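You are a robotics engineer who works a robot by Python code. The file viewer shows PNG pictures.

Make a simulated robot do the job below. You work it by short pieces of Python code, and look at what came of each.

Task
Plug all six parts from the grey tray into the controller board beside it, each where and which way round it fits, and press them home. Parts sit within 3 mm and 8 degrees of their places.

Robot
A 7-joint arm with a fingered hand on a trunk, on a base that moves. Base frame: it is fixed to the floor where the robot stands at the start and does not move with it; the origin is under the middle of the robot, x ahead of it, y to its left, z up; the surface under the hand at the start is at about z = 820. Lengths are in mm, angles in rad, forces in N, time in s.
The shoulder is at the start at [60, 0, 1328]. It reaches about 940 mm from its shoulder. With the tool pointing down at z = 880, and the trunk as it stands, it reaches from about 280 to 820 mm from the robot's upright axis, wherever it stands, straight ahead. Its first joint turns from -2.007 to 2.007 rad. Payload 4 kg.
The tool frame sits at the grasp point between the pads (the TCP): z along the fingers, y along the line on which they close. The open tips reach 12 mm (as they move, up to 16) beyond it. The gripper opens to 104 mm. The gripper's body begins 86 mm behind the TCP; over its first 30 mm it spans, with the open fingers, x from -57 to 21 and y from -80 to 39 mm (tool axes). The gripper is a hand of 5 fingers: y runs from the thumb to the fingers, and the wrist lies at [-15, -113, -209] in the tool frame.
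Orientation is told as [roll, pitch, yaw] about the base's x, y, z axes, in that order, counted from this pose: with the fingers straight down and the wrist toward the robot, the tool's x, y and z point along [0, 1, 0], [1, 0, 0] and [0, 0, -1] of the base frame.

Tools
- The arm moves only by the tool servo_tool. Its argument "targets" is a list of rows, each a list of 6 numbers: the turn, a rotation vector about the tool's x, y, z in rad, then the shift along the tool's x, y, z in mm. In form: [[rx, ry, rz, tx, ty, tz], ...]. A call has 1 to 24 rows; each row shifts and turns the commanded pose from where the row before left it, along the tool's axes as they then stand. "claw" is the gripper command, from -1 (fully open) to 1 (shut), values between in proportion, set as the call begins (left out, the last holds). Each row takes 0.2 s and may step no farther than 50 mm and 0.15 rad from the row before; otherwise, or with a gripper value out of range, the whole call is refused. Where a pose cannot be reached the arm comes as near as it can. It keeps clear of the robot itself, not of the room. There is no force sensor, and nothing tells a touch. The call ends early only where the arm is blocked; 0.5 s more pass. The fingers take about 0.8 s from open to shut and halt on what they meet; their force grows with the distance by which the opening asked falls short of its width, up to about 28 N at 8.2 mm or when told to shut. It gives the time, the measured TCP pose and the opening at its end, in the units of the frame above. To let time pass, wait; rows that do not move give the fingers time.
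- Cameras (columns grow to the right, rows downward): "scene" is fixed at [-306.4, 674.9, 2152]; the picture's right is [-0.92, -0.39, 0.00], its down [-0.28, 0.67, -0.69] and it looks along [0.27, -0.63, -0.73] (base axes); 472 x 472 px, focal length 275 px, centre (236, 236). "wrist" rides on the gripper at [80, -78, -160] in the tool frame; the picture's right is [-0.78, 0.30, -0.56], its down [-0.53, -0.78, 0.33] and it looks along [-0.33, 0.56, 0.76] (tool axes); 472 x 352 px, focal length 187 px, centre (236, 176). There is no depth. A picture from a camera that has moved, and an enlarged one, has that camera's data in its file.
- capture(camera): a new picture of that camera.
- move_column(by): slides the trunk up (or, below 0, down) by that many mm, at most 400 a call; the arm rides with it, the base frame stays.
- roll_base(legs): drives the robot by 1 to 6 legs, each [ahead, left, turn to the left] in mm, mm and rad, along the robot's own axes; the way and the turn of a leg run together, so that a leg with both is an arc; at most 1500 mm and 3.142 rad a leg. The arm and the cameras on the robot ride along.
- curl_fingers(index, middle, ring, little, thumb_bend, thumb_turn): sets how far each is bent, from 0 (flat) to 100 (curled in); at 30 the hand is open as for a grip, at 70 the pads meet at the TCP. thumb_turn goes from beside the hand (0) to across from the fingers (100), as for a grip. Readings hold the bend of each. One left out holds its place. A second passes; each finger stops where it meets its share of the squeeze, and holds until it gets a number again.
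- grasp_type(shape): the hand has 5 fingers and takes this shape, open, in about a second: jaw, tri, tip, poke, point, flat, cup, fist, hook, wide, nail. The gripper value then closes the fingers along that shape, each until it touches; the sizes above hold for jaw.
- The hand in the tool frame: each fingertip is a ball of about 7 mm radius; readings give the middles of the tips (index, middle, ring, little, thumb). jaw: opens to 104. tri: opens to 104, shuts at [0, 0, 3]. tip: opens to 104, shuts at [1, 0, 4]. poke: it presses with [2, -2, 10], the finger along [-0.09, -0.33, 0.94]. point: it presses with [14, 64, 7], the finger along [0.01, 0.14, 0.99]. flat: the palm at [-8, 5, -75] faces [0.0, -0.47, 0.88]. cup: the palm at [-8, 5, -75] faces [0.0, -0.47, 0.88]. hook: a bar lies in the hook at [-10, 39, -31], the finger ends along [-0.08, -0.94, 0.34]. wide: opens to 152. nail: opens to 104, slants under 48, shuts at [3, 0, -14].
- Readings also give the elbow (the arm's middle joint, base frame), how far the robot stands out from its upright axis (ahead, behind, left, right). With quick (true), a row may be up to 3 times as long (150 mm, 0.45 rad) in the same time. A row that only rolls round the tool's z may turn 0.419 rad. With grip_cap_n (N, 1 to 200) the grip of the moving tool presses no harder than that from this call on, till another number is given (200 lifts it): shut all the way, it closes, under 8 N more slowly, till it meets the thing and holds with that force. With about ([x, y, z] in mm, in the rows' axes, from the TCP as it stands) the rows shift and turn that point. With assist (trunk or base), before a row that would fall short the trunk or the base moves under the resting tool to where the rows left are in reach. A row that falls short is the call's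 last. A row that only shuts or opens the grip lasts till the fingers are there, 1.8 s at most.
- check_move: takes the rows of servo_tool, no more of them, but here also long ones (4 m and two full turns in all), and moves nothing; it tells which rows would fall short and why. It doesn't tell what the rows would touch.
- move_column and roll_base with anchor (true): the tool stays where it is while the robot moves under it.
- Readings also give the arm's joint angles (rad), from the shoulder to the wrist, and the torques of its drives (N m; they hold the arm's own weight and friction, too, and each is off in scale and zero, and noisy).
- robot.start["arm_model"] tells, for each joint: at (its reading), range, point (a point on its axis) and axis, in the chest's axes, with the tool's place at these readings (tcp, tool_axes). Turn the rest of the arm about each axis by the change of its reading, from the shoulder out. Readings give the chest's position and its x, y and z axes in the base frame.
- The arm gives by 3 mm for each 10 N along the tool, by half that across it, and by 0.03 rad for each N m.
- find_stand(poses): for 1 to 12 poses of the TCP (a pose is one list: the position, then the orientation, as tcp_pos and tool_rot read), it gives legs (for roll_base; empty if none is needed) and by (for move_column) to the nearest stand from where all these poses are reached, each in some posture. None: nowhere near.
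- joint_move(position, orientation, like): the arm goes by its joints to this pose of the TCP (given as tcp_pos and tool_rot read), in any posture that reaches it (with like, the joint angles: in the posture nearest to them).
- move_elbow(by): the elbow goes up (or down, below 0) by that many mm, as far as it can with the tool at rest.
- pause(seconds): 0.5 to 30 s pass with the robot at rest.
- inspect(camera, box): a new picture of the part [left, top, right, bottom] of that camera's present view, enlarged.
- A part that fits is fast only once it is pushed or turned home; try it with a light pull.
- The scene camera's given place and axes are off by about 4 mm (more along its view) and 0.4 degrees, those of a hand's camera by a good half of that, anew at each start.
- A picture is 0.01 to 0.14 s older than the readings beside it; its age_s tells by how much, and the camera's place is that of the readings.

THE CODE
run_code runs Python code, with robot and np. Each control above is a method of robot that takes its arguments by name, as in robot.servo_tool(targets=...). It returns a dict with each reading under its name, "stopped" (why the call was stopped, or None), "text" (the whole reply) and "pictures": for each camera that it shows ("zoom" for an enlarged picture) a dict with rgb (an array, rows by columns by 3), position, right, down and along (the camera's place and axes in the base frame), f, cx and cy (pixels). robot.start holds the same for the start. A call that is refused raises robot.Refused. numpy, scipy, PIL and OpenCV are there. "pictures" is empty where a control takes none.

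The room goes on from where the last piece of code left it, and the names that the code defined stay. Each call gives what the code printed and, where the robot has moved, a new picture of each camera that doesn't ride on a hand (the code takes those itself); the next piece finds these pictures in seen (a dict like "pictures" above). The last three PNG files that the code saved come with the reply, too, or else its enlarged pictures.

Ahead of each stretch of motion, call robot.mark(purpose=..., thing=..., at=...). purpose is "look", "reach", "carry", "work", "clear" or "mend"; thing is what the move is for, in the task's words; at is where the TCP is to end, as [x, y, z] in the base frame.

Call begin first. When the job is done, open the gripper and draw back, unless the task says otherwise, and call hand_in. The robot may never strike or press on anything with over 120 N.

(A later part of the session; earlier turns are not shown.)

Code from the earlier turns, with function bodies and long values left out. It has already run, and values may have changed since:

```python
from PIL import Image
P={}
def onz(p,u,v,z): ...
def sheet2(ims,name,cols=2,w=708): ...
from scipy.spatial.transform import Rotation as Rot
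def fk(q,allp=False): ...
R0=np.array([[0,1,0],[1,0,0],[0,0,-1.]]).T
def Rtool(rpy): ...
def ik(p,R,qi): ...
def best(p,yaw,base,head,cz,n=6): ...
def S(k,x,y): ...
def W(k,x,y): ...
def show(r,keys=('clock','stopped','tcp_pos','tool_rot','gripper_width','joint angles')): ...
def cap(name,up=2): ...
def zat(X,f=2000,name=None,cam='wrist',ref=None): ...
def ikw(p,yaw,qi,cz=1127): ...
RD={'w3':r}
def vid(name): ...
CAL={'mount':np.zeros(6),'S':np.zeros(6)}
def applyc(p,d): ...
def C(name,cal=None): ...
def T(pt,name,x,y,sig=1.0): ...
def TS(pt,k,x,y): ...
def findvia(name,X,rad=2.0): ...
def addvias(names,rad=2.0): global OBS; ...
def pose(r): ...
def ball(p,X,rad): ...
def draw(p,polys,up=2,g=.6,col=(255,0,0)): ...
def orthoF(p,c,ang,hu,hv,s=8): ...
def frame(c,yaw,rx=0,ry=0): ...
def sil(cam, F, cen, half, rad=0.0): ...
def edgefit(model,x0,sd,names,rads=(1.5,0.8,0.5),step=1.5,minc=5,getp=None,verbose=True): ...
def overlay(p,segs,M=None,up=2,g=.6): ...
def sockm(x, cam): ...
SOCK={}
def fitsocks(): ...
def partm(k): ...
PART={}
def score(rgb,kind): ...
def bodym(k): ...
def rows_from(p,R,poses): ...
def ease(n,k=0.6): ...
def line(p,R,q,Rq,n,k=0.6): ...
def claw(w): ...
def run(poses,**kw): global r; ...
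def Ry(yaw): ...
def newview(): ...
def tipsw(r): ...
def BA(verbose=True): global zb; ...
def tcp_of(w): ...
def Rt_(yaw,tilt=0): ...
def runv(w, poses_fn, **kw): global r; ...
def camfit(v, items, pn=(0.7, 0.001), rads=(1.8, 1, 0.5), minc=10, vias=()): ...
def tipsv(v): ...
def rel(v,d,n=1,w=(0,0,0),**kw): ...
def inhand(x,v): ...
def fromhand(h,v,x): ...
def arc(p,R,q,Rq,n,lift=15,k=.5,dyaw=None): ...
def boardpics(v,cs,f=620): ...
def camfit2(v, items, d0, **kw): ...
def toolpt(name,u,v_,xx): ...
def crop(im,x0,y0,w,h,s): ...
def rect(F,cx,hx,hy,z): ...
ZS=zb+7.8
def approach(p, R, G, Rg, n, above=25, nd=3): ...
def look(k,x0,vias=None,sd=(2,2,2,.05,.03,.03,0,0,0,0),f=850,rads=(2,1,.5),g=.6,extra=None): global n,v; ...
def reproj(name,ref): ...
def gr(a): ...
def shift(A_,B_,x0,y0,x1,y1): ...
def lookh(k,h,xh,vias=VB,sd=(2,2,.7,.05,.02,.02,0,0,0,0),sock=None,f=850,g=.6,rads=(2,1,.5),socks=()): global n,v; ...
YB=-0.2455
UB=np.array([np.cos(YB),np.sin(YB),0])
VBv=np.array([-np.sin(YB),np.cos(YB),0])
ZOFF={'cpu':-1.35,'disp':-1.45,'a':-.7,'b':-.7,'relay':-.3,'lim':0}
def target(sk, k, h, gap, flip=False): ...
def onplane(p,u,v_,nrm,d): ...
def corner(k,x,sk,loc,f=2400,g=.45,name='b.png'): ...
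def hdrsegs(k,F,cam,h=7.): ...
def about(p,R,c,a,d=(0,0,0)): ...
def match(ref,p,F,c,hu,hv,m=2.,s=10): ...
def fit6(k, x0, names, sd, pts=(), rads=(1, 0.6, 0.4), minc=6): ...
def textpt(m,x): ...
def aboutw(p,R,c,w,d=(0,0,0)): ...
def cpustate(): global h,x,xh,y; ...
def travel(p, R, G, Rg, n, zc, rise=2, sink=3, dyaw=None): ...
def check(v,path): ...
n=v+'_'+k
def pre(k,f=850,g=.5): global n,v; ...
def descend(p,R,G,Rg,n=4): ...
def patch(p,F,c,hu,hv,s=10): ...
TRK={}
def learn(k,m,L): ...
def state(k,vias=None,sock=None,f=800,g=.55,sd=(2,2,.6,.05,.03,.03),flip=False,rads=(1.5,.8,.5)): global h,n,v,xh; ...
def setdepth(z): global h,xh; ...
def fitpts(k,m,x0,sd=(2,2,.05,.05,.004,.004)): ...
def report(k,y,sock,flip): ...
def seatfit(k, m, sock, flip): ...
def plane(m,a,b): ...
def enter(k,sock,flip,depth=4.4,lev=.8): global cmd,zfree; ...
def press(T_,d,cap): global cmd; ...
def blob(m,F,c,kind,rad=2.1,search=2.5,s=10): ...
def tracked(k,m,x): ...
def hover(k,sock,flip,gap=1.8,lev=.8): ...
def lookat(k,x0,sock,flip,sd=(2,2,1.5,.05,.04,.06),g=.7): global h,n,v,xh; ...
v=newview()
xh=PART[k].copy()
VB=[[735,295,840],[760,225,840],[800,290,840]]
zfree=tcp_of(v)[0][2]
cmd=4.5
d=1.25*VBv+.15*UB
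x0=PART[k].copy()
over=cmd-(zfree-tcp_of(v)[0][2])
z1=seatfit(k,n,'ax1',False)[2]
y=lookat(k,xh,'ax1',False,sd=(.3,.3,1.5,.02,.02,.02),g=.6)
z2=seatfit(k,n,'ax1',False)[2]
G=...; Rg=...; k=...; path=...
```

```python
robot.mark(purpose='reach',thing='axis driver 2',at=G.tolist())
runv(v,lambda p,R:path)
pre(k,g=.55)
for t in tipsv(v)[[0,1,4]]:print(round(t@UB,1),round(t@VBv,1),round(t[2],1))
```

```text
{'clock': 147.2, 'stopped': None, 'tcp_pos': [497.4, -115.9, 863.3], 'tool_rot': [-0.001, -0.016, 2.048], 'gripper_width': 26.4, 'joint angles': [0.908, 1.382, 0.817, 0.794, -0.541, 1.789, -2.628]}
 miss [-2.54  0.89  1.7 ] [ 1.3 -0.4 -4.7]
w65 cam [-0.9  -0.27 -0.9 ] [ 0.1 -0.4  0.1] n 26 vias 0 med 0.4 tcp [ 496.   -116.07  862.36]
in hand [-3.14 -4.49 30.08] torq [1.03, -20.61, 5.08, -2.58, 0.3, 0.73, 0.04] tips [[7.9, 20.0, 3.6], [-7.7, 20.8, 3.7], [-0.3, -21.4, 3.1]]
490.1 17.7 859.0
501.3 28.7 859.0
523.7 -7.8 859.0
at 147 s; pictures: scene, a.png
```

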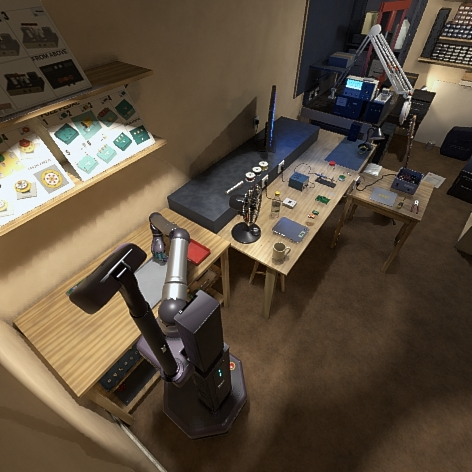

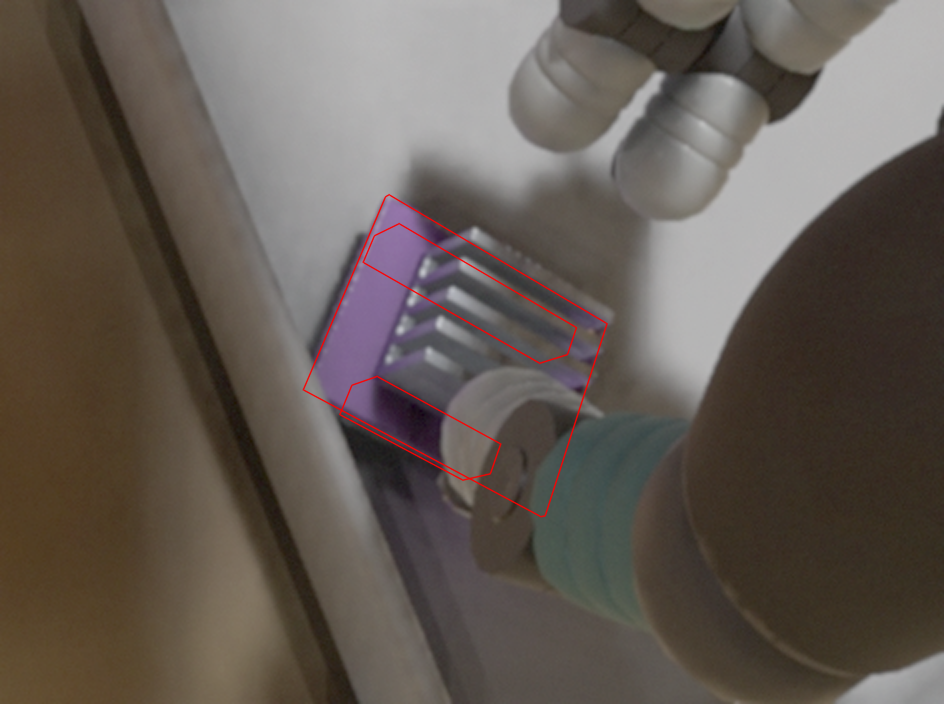

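```python
for zz in(838,840,842):
    X=onz(C(n),450/2,704/2,zz);print(zz,round(X@UB,1),round(X@VBv,1))
p,R=tcp_of(v);dz=G[2]-p[2]
runv(v,lambda p,R:[(p+(G-p)*[a,a,s],Rg) for a,s in[(.7,.02),(1,.1),(1,.35),(1,.7),(1,.93),(1,1)]])
pre(k,g=.55)
for t in tipsv(v)[[0,1,4]]:print(round(t@UB,1),round(t@VBv,1),round(t[2],1))
```

```text
838 548.7 -14.9
840 548.2 -15.9
842 547.7 -16.9
{'clock': 149.3, 'stopped': None, 'tcp_pos': [502.7, -117.6, 847.1], 'tool_rot': [0.001, -0.017, 2.049], 'gripper_width': 26.4, 'joint angles': [0.885, 1.422, 0.805, 0.752, -0.548, 1.78, -2.641]}
 miss [ 2.76 -0.81  2.5 ] [ 1.3  1.8 -3.7]
w66 cam [-1.52 -1.9  -0.54] [ 0.8 -0.6  0.3] n 27 vias 0 med 0.56 tcp [ 500.94 -117.37  845.55]
in hand [ 0.61 -0.8  13.31] torq [1.86, -20.28, 4.93, -2.91, 0.46, 0.76, 0.09] tips [[7.9, 20.0, 3.6], [-7.7, 20.8, 3.7], [-0.3, -21.4, 3.1]]
495.2 17.7 842.2
506.4 28.6 842.1
528.8 -7.9 842.2
at 149 s; pictures: scene, a.png
```

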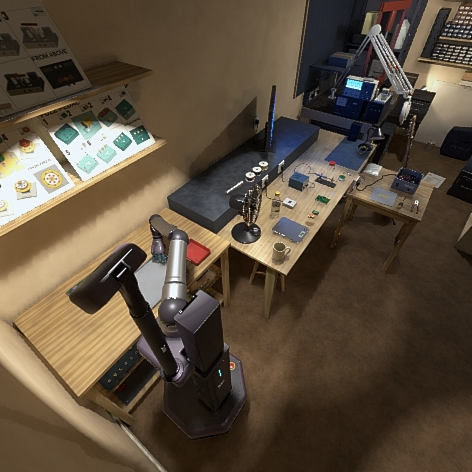

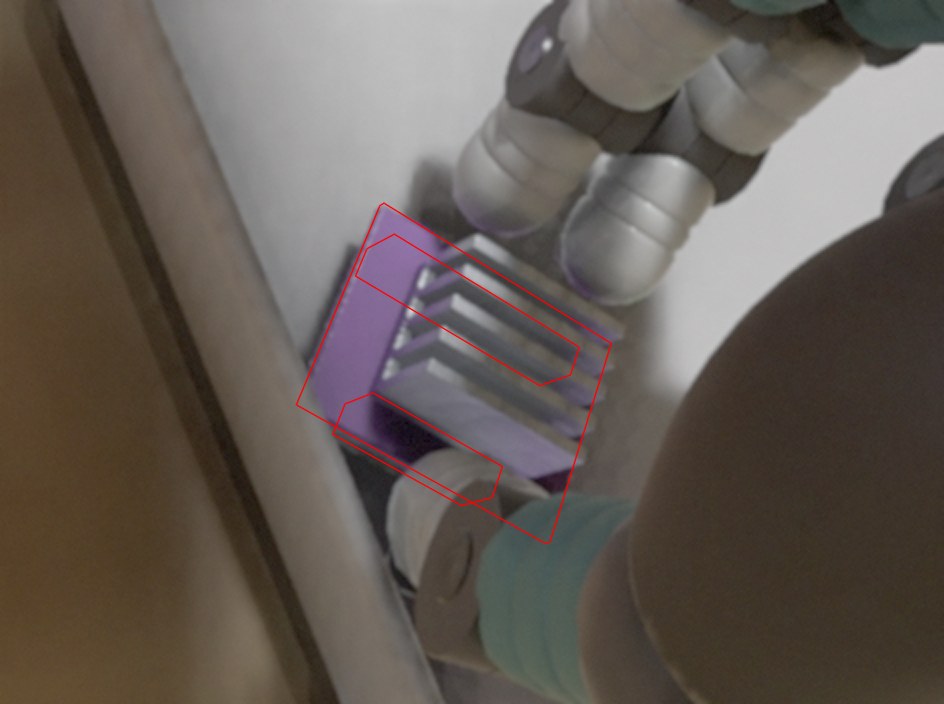

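```python
TRK['a']=TRK['b'];PART['a'][6:]=PART['b'][6:];PART['a'][2]=PART['b'][2]
for w in['w65','w66']:
    CAL[w]=np.zeros(6);x=PART['a'];m=w+'_a'
    y=x
    for it in range(2):
        pts=tracked('a',m,y);y,s=fit6('a',y,[m],[3,3,2,.03,.003,.003],pts,rads=(2,1.2,.8,.5))
    print(w,len(pts),(y-x)[:6].round(3),s[:3].round(2),'in hand',inhand(y,w)[0].round(2),tcp_of(w)[0].round(1),RD[w]['tcp_pos'])
p=C(n);Image.fromarray(overlay(p,partm(k)(y,p['position']),[(0,q[2]) for q in pts],g=.55)).save('a.png')
```

```text
w65 1 [ 1.011  1.546 -1.218 -0.002 -0.002 -0.   ] [0.08 0.27 0.48] in hand [-3.52 -4.16 30.98] [ 496.8 -115.   862.1] [497.4, -115.9, 863.3]
w66 0 [ 0.289 -0.603 -1.617 -0.05  -0.     0.   ] [2.73 1.29 0.74] in hand [ 3.18 -0.66 14.66] [ 503.6 -116.9  845.4] [502.7, -117.6, 847.1]
at 149 s; pictures: a.png
```

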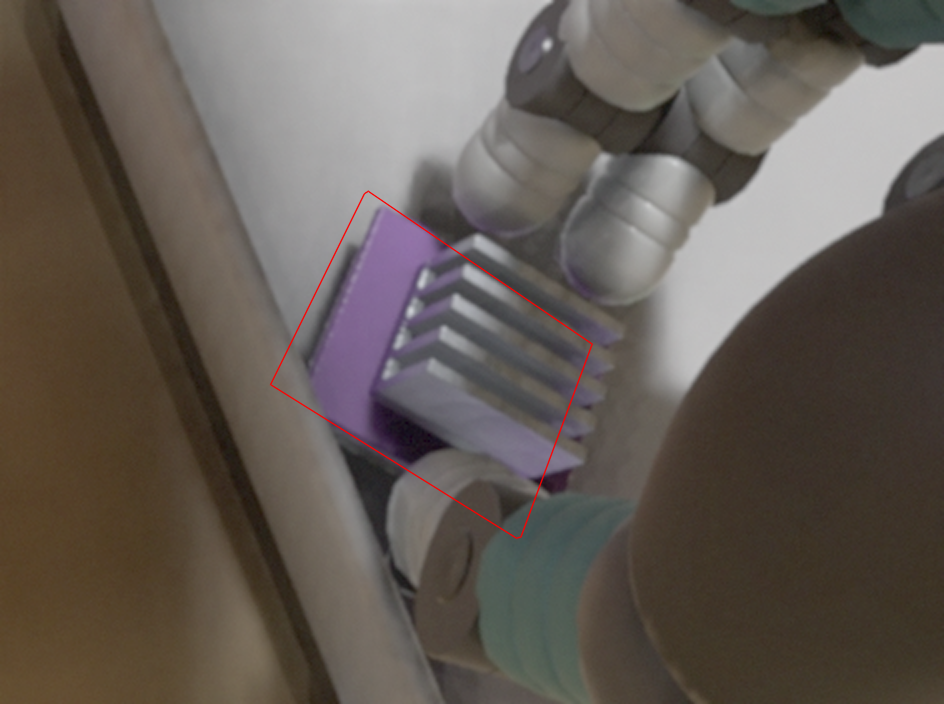

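```python
hb=inhand(PART['b'],'w58');y=fromhand((np.array([.2,-.8,13.4]),inhand(PART['a'],v)[1]),v,PART['a'])
for it in range(2):
    pts=tracked('a',n,y);y,s=fit6('a',y,[n],[3,3,2,.03,.003,.003],pts,rads=(1.2,.8,.5))
print(len(pts),(y-PART['a'])[:6].round(3),s[:3].round(2),'in hand',inhand(y,v)[0].round(2))
p=C(n);Image.fromarray(overlay(p,partm(k)(y,p['position']),[(0,q[2]) for q in pts],g=.55)).save('a.png')
```

```text
1 [ 2.663e+00 -2.700e-02  5.310e-01  1.000e-03 -2.000e-03  1.000e-03] [0.08 0.3  0.47] in hand [ 0.81 -1.21 12.5 ]
at 149 s; pictures: a.png
```

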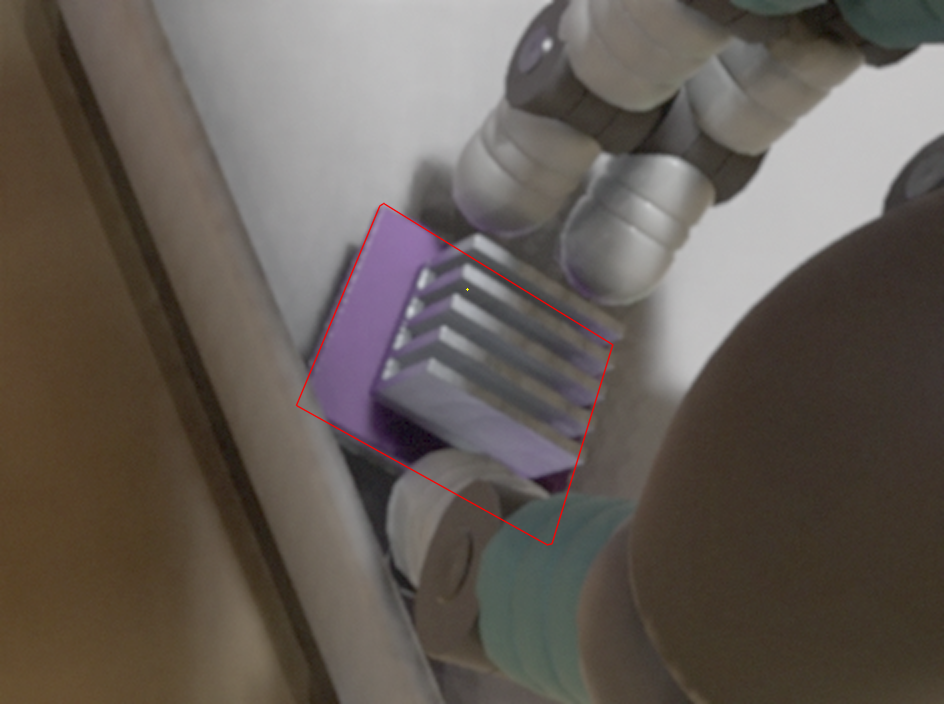

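```python
xh=y.copy();h=inhand(xh,v);setdepth(13.1)
r=robot.servo_tool(targets=[[0,0,0,0,0,0]],claw=1,grip_cap_n=6);show(r)
y=state(k,sd=(2,2,.1,.08,.02,.02),g=.55,rads=(1.5,1.2,.8,.5))
```

```text
{'clock': 150.6, 'stopped': None, 'tcp_pos': [502.7, -117.4, 847.5], 'tool_rot': [-0.001, -0.017, 2.049], 'gripper_width': 11.7, 'joint angles': [0.887, 1.421, 0.806, 0.754, -0.548, 1.78, -2.639]}
w67 pts 1 in hand [ 0.92 -1.83 13.11] slid [ 0.39 -0.88  0.01] [11.  3.  7.] sd [0.07 0.13 0.1 ] tilt [-0.013  0.003] torq [1.28, -19.94, 4.8, -2.8] tips [[8.7, 12.8, 4.1], [-8.0, 12.5, 4.3], [0.3, -15.2, 2.9]]
at 151 s; pictures: scene, a.png
```

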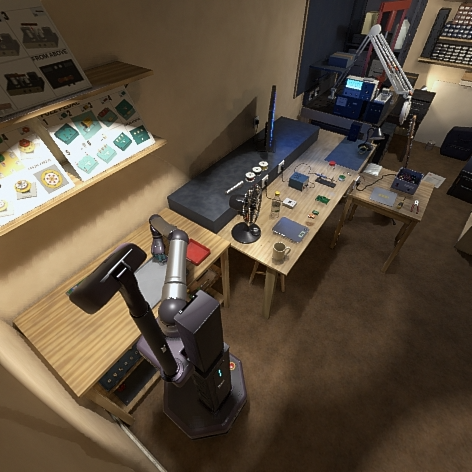

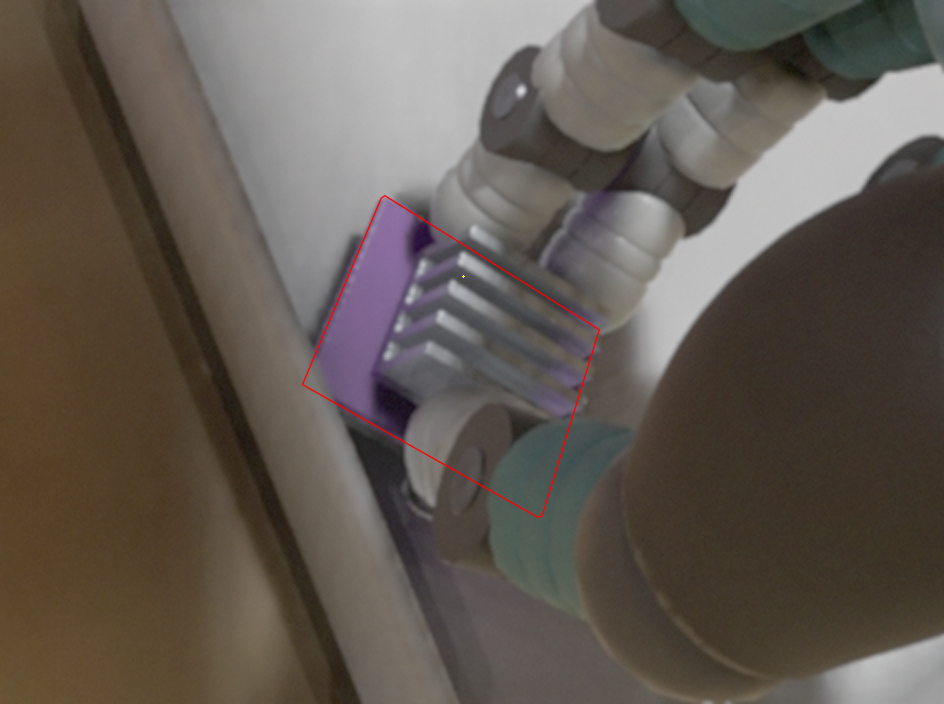

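```python
q,Rq=target('ax2',k,h,3.5);print(q,Rot.from_matrix(Rq@R0.T).as_euler('xyz'))
robot.mark(purpose='carry',thing='axis driver 2',at=q.tolist())
p,R=tcp_of(v);path=travel(p+1.5*VBv,R,q,Rq,18,899,rise=2,sink=2);check(v,path)
runv(v,lambda p,R:path)
VB=[[725,250,840],[715,170,840],[780,215,840]]
y=state(k,VB,'ax2',sd=(2,2,.15,.05,.015,.015),g=.6)
corner(k,y,'ax2',[-8,-10,-4])
```

```text
[745.97054915 201.56831721 871.11665619] [-0.00452273 -0.0263008   1.32853539]
max turn 0.06 max step 33.2 every row is in reach
{'clock': 155.5, 'stopped': None, 'tcp_pos': [743.0, 201.8, 870.8], 'tool_rot': [-0.002, -0.031, 1.331], 'gripper_width': 12.5, 'joint angles': [0.454, 1.339, 0.892, 0.97, -0.216, 1.075, -1.583]}
 miss [-2.97  0.23 -0.32] [5.2 1.3 2.5]
w68 cam [-0.08 -0.6  -0.64] [ 0.7 -0.5  0.4] n 0 vias 31 med 0.31 tcp [743.14 201.46 869.61]
w68 pts 1 in hand [ 0.93 -2.06 13.08] slid [ 0.01 -0.23 -0.03] [-25.  -5.  17.] sd [0.09 0.11 0.14] tilt [ 0.029 -0.   ] torq [1.72, -20.08, 6.79, -2.64] tips [[8.0, 12.6, 4.0], [-8.0, 12.5, 4.3], [0.3, -15.2, 2.9]]
   yaw -0.0157 [-2.62, -0.98, 2.29] [-2.61, -0.53, 2.29] [-2.91, -0.89, 1.75] [-2.91, -0.6, 1.75]
at 156 s; pictures: scene, a.png, b.png
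```

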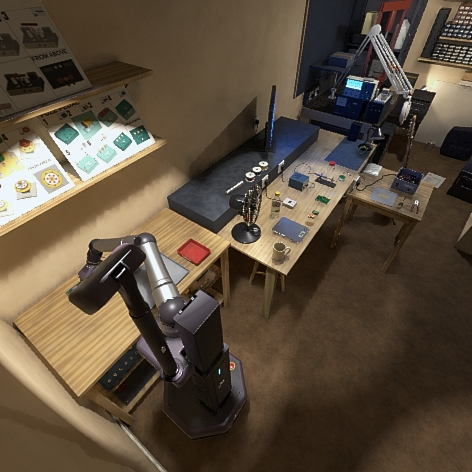

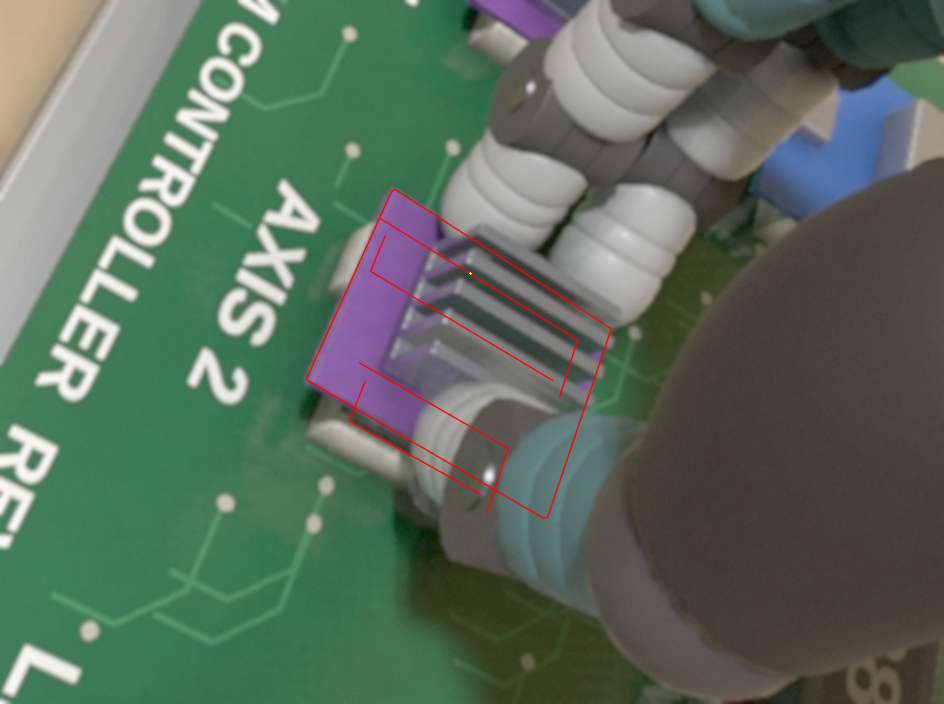

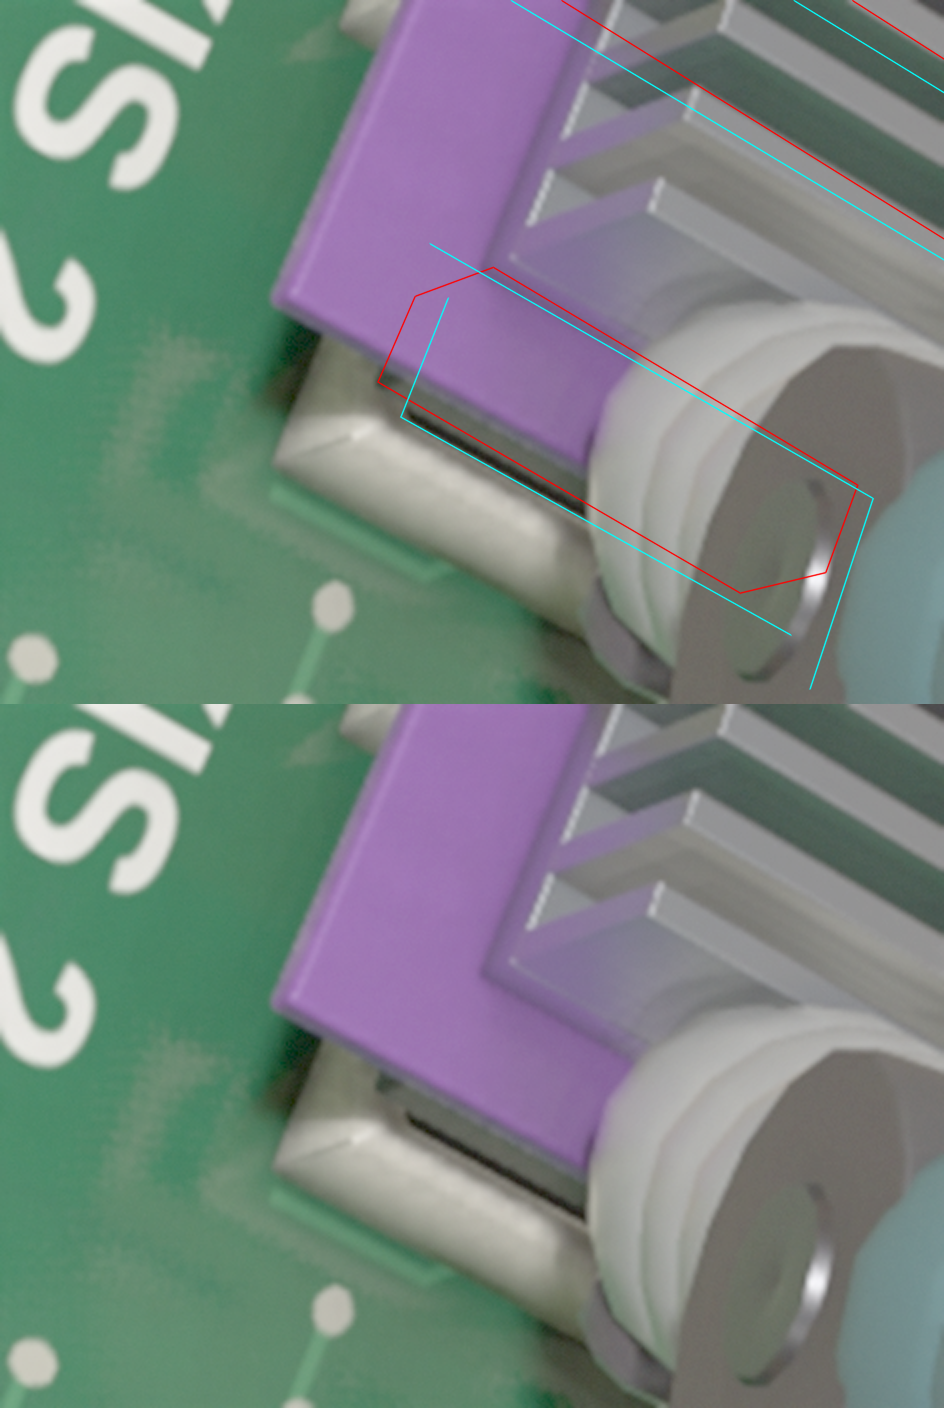

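```python
xh[:3]+=-.25*VBv
hover(k,'ax2',False,1.4,lev=.5)
y=state(k,VB,'ax2',sd=(2,2,.1,.05,.01,.01),g=.6)
corner(k,y,'ax2',[-8,-10,-4])
```

```text
yaw -0.0157 tilt [ 0.029 -0.   ] pins [[-2.62, -1.23, 2.29], [-2.61, -0.78, 2.29], [-2.91, -1.14, 1.75], [-2.91, -0.85, 1.75]]
{'clock': 156.3, 'stopped': None, 'tcp_pos': [746.5, 202.5, 869.9], 'tool_rot': [0.002, -0.017, 1.348], 'gripper_width': 12.5, 'joint angles': [0.431, 1.344, 0.885, 0.939, -0.223, 1.101, -1.585]}
 miss [0.38 0.44 0.93] [1.5 2.2 2.6]
w69 cam [-1.41  0.13 -1.43] [ 0.1 -0.7  0.7] n 0 vias 31 med 0.25 tcp [746.25 202.71 869.95]
w69 pts 1 in hand [ 0.96 -1.93 13.07] slid [ 0.04  0.13 -0.01] [-3.  1. -8.] sd [0.07 0.1  0.1 ] tilt [0.018 0.005] torq [0.97, -19.76, 6.73, -3.33] tips [[8.9, 11.7, 4.4], [-8.0, 12.5, 4.3], [0.3, -15.2, 2.9]]
   yaw 0.0099 [-0.25, 1.21, 2.49] [-0.25, 0.92, 2.63] [-0.06, 1.16, 2.18] [-0.06, 0.97, 2.27]
at 156 s; pictures: scene, a.png, b.png
```

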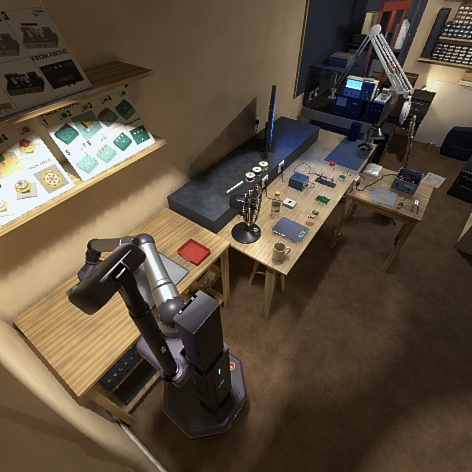

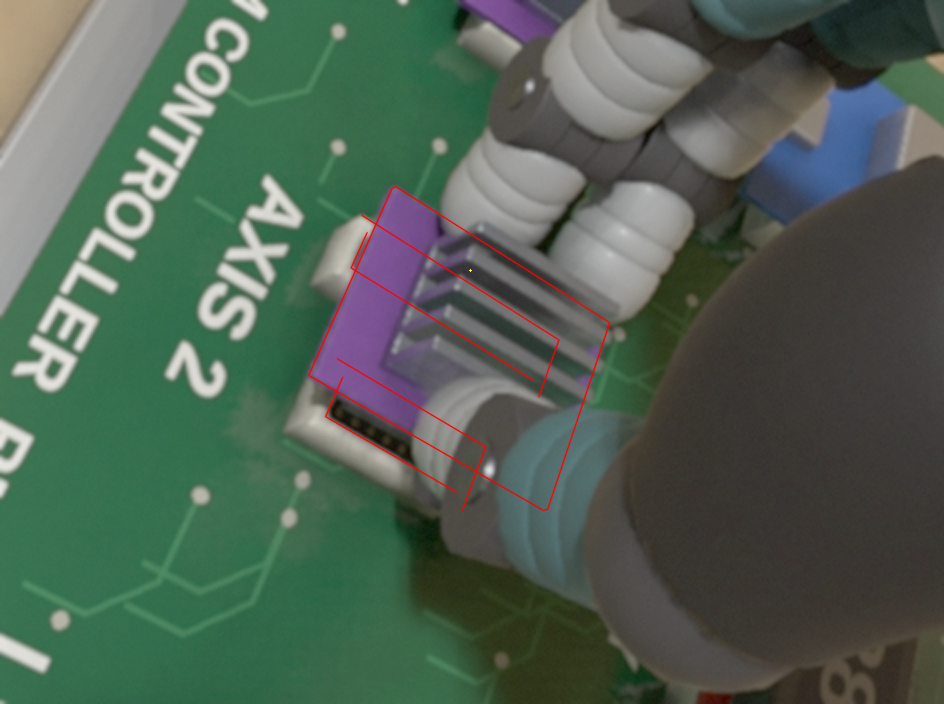

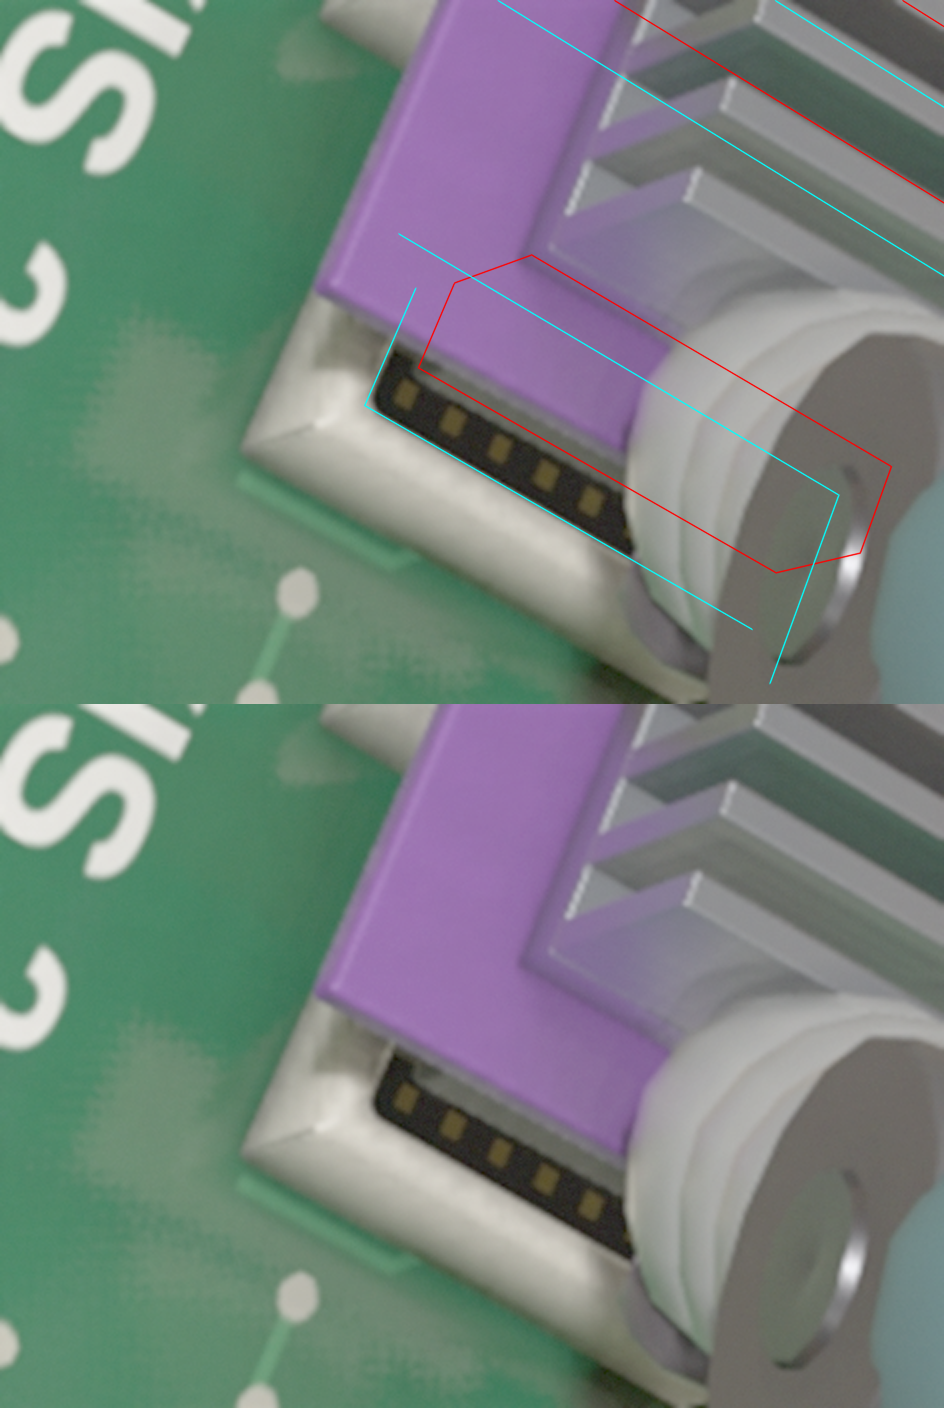

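```python
import inspect
robot.mark(purpose='work',thing='axis driver 2',at=[746,201.5,858])
zfree=tcp_of(v)[0][2];cmd=4.5
d=-.9*VBv+.15*UB
runv(v,lambda p,R:[(p+d+[0,0,-z_],R) for z_ in(0,0,1.5,3,4.5)])
y=state(k,VB,'ax2',sd=(2,2,.6,.05,.03,.03),g=.6)
corner(k,y,'ax2',[-8,-10,-4])
```

```text
{'clock': 158.0, 'stopped': None, 'tcp_pos': [747.0, 201.7, 866.0], 'tool_rot': [0.002, -0.017, 1.348], 'gripper_width': 14.5, 'joint angles': [0.429, 1.351, 0.883, 0.935, -0.225, 1.1, -1.59]}
 miss [ 0.83 -0.1   0.55] [ 0.6 -1.   0.2]
w70 cam [-1.17 -0.3  -1.02] [ 0.4 -0.5 -0.2] n 0 vias 28 med 0.26 tcp [746.35 201.99 866.44]
w70 pts 1 in hand [ 0.71 -2.17 12.29] slid [-0.25 -0.24 -0.79] [ 42.   4. -19.] sd [0.17 0.15 0.32] tilt [-0.025  0.008] torq [0.72, -18.21, 6.04, -2.58] tips [[8.9, 11.7, 4.4], [-9.5, 12.4, 3.4], [0.6, -16.1, 1.3]]
   yaw 0.0293 [0.07, 0.21, -0.69] [0.09, -0.63, -0.45] [0.63, 0.08, -0.17] [0.64, -0.47, -0.01]
at 158 s; pictures: scene, a.png, b.png
```

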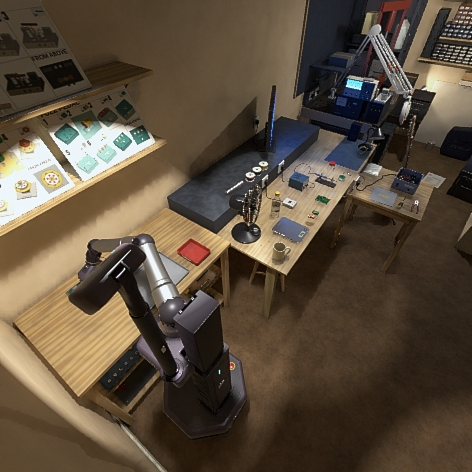

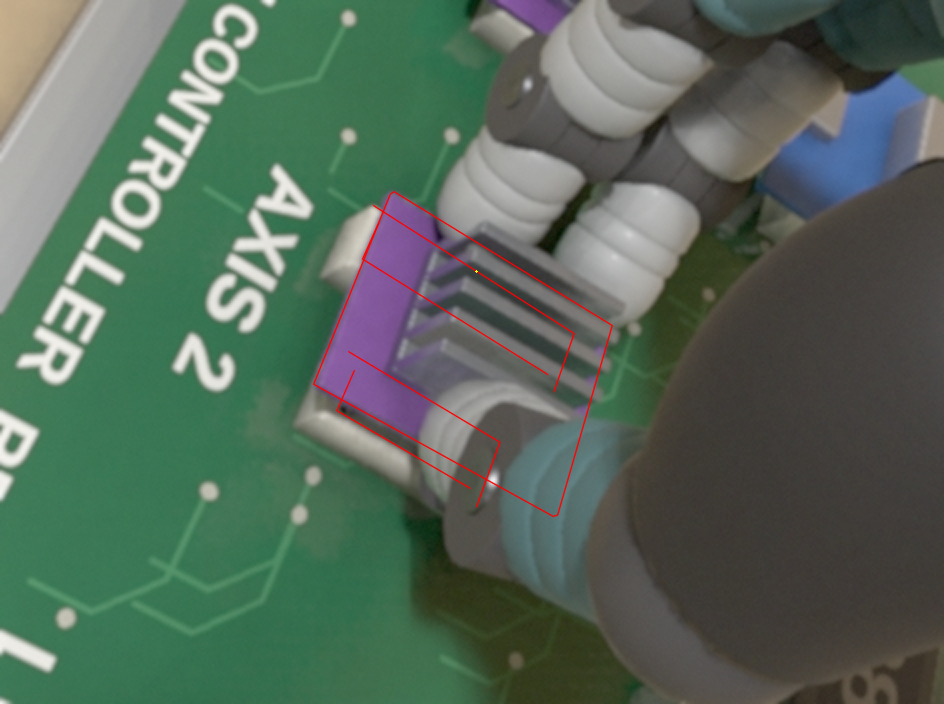

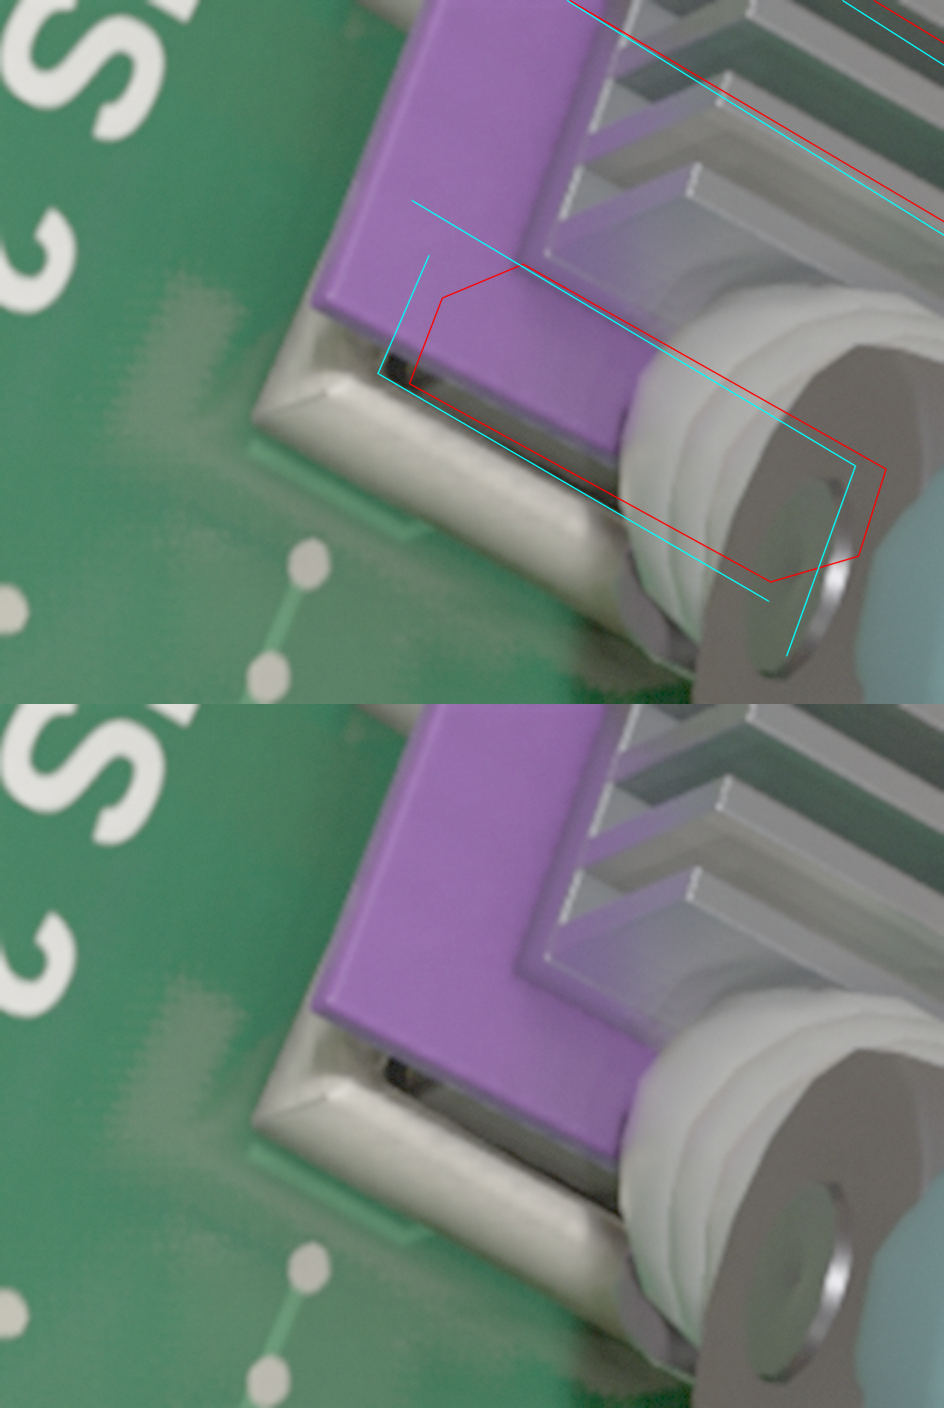

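```python
sheet2([draw(P[q],[],g=.45) for q in('w60_z','w61_z','w62_z','w68_z','w69_z','w70_z')],'a.png',cols=2,w=708)
sheet2([draw(P[q],[],g=.55) for q in('w60_b','w61_b','w62_b','w63_b','w69_a','w70_a')],'b.png',cols=2,w=708)
```

```text
at 158 s; pictures: a.png, b.png
```

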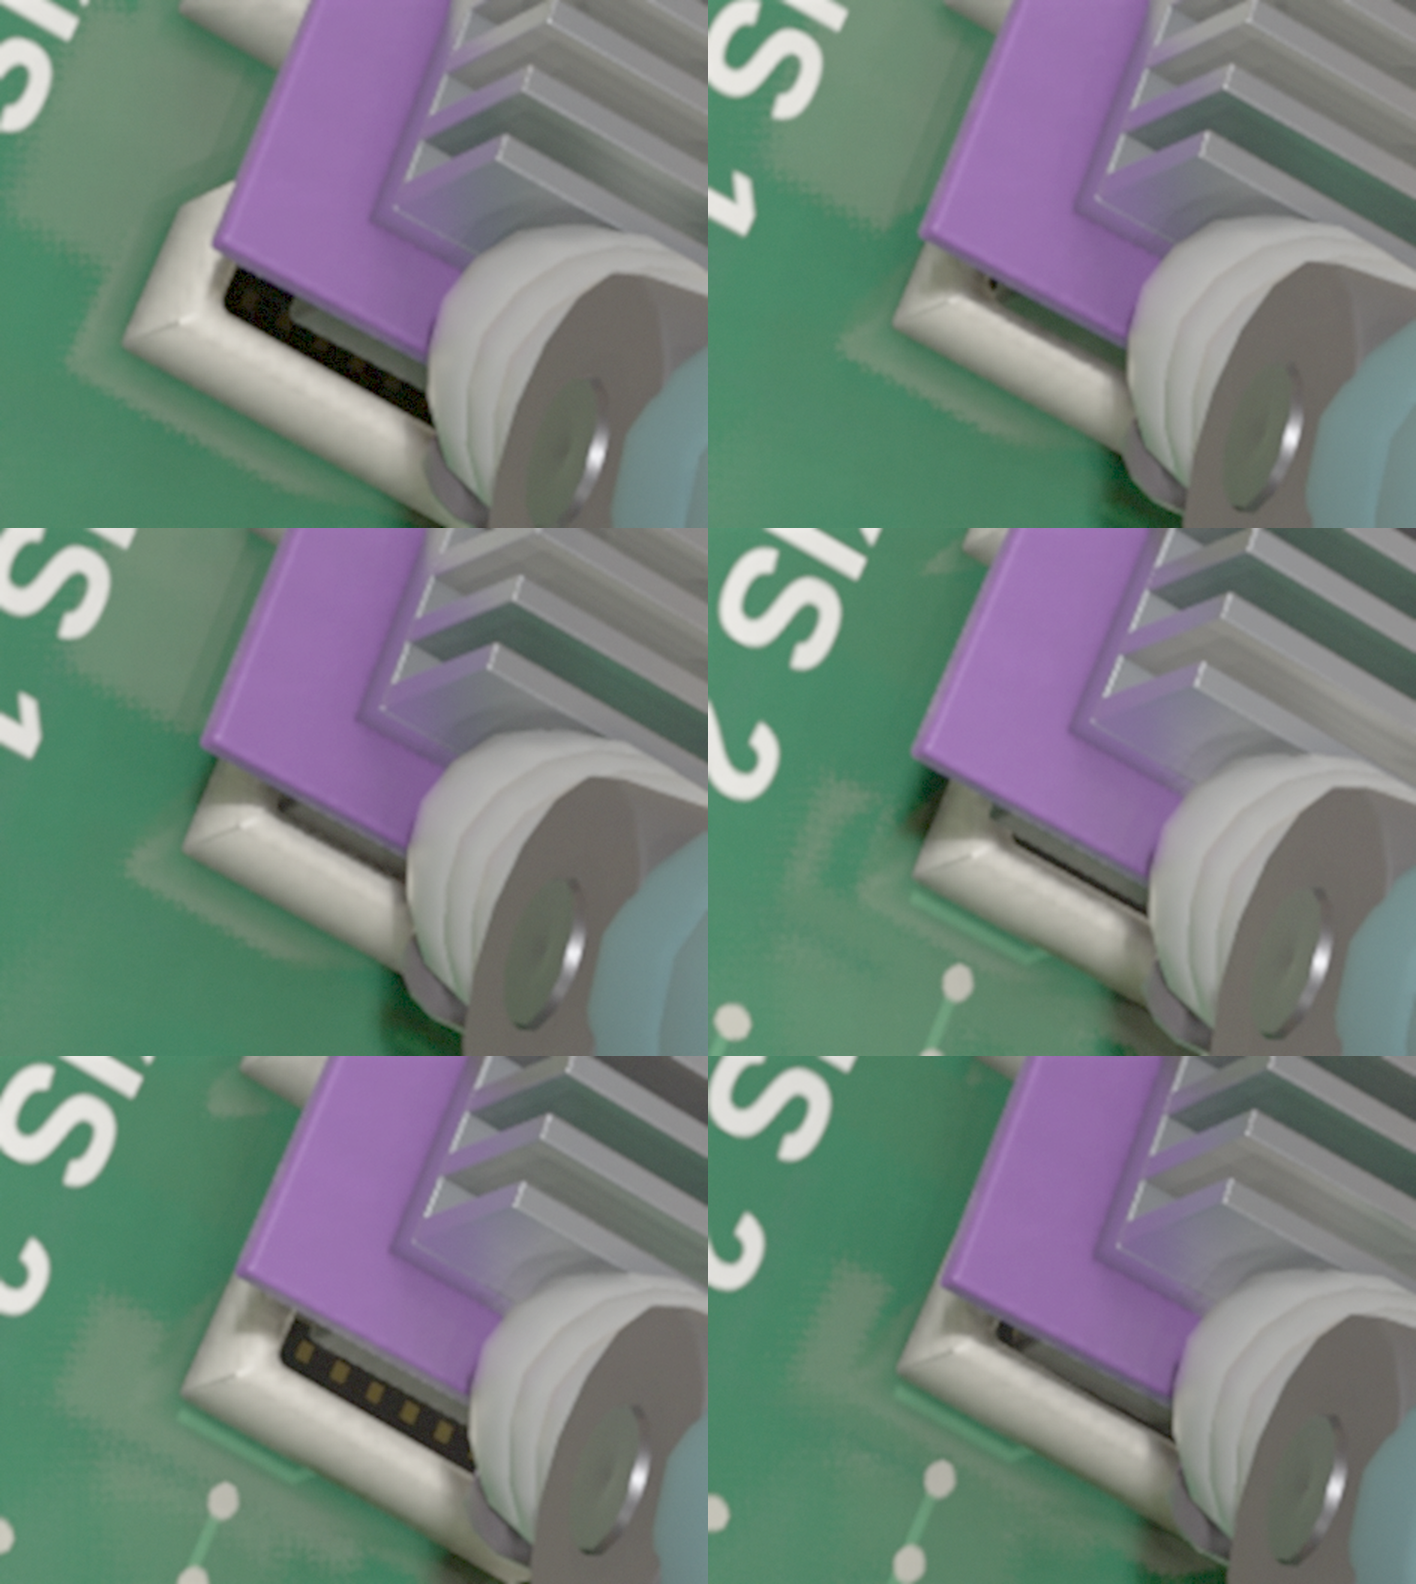

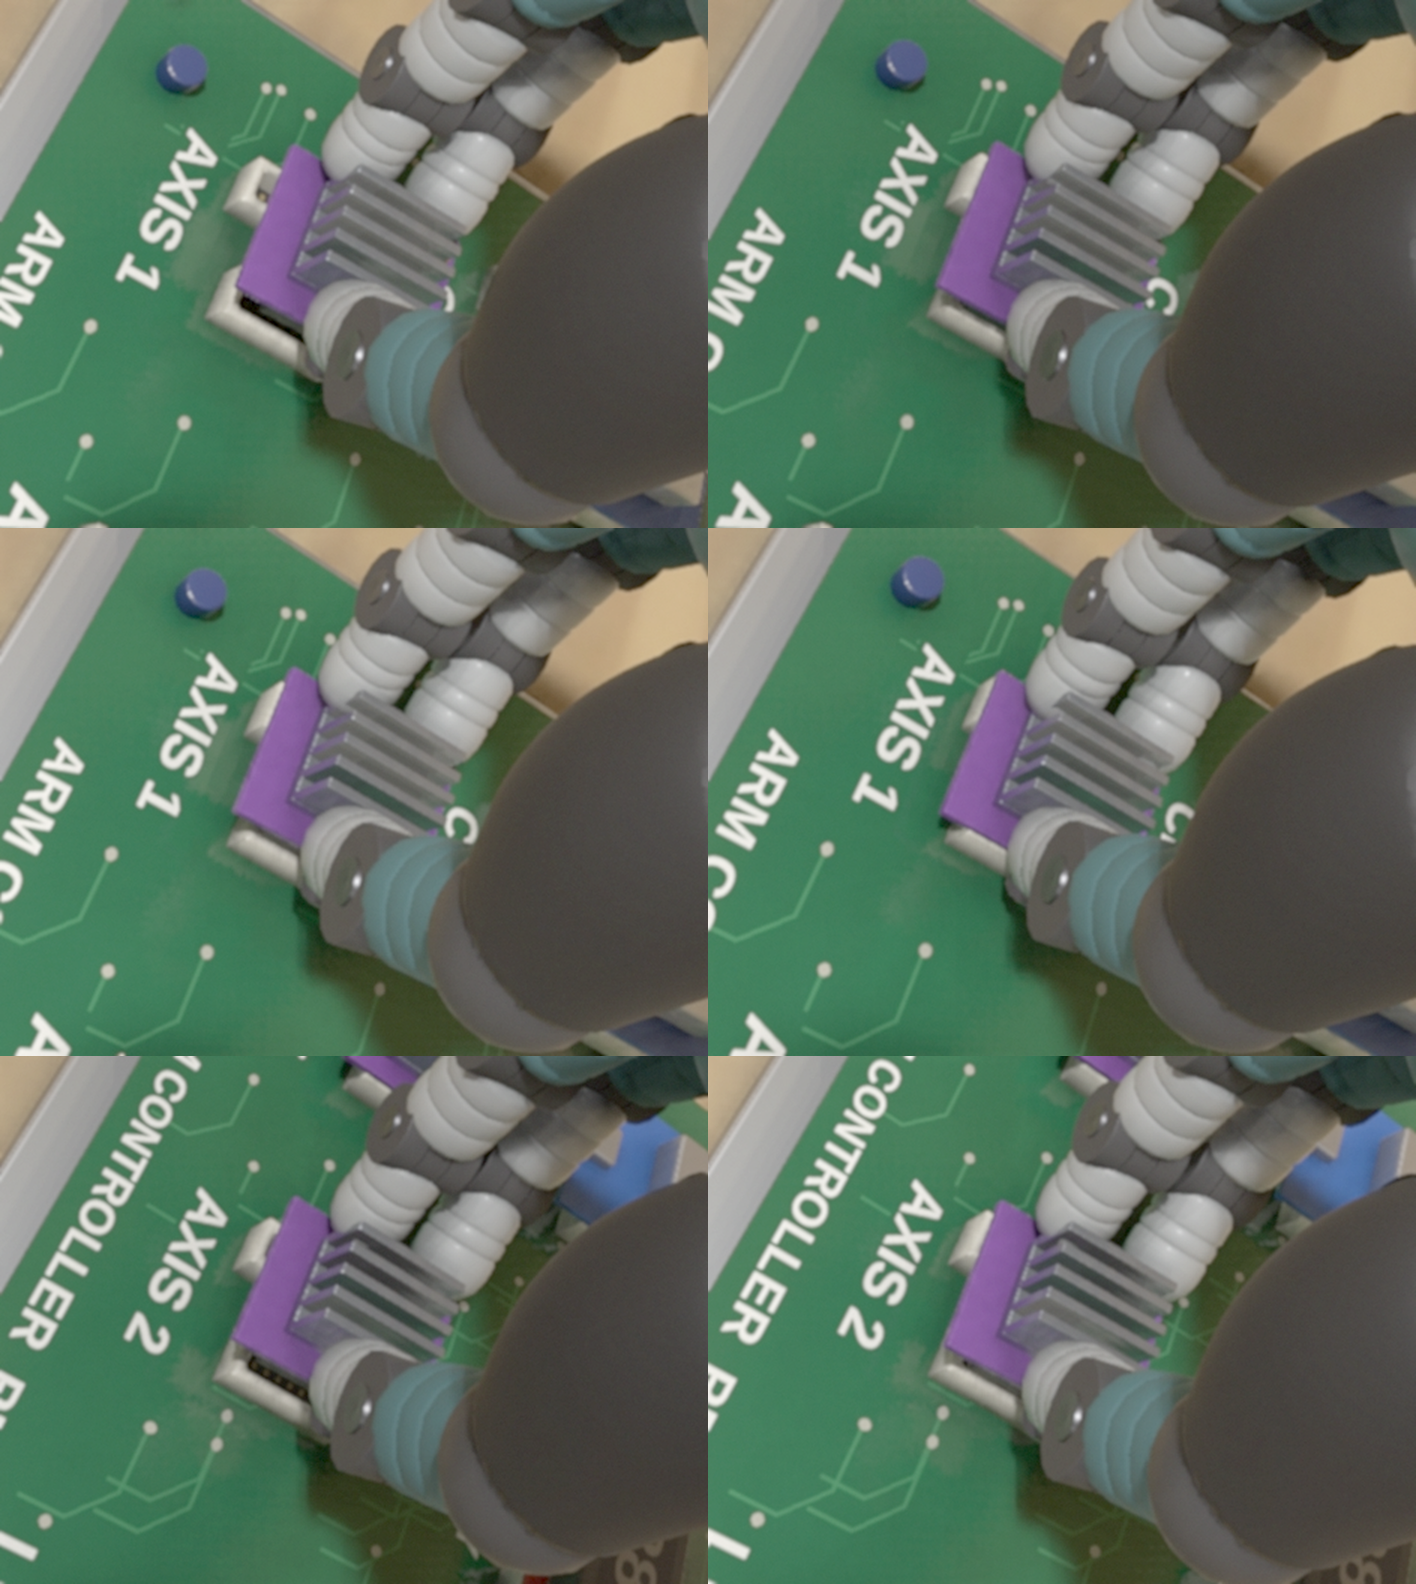

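```python
o_,R_=frame(xh[:3],*xh[3:6]);c=o_+R_@[0,0,-7]
d=-.9*UB+.05*VBv;w=np.array([0,0,-.012])
runv(v,lambda p,R:[aboutw(p,R,c,w*s,d*s+[0,0,z_]) for s,z_ in((.5,1.0),(1,1.3),(1,0),(1,-1.3))])
cmd+=1.3
y=state(k,VB,'ax2',sd=(2,2,.9,.05,.03,.03),g=.6)
corner(k,y,'ax2',[-8,-10,-4])
```

```text
{'clock': 159.0, 'stopped': None, 'tcp_pos': [744.9, 202.9, 865.7], 'tool_rot': [0.004, -0.015, 1.334], 'gripper_width': 14.9, 'joint angles': [0.436, 1.346, 0.881, 0.951, -0.222, 1.08, -1.58]}
 miss [-0.61  0.66  0.56] [-0.4  0.8 -2.3]
w71 cam [-0.16  0.34 -0.04] [-0.5 -0.3  0.4] n 0 vias 30 med 0.23 tcp [745.42 202.26 865.85]
w71 pts 1 in hand [ 0.44 -2.44 11.76] slid [-0.27 -0.27 -0.53] [ -5. -26.  11.] sd [0.19 0.15 0.34] tilt [-0.02  -0.019] torq [0.65, -16.99, 5.4, -1.8] tips [[8.9, 11.7, 4.4], [-9.3, 12.6, 4.5], [0.6, -16.1, 1.3]]
   yaw 0.0033 [-0.17, -0.35, -0.32] [-0.16, -0.45, -0.87] [-0.11, -0.36, -0.03] [-0.11, -0.43, -0.38]
at 159 s; pictures: scene, a.png, b.png
```

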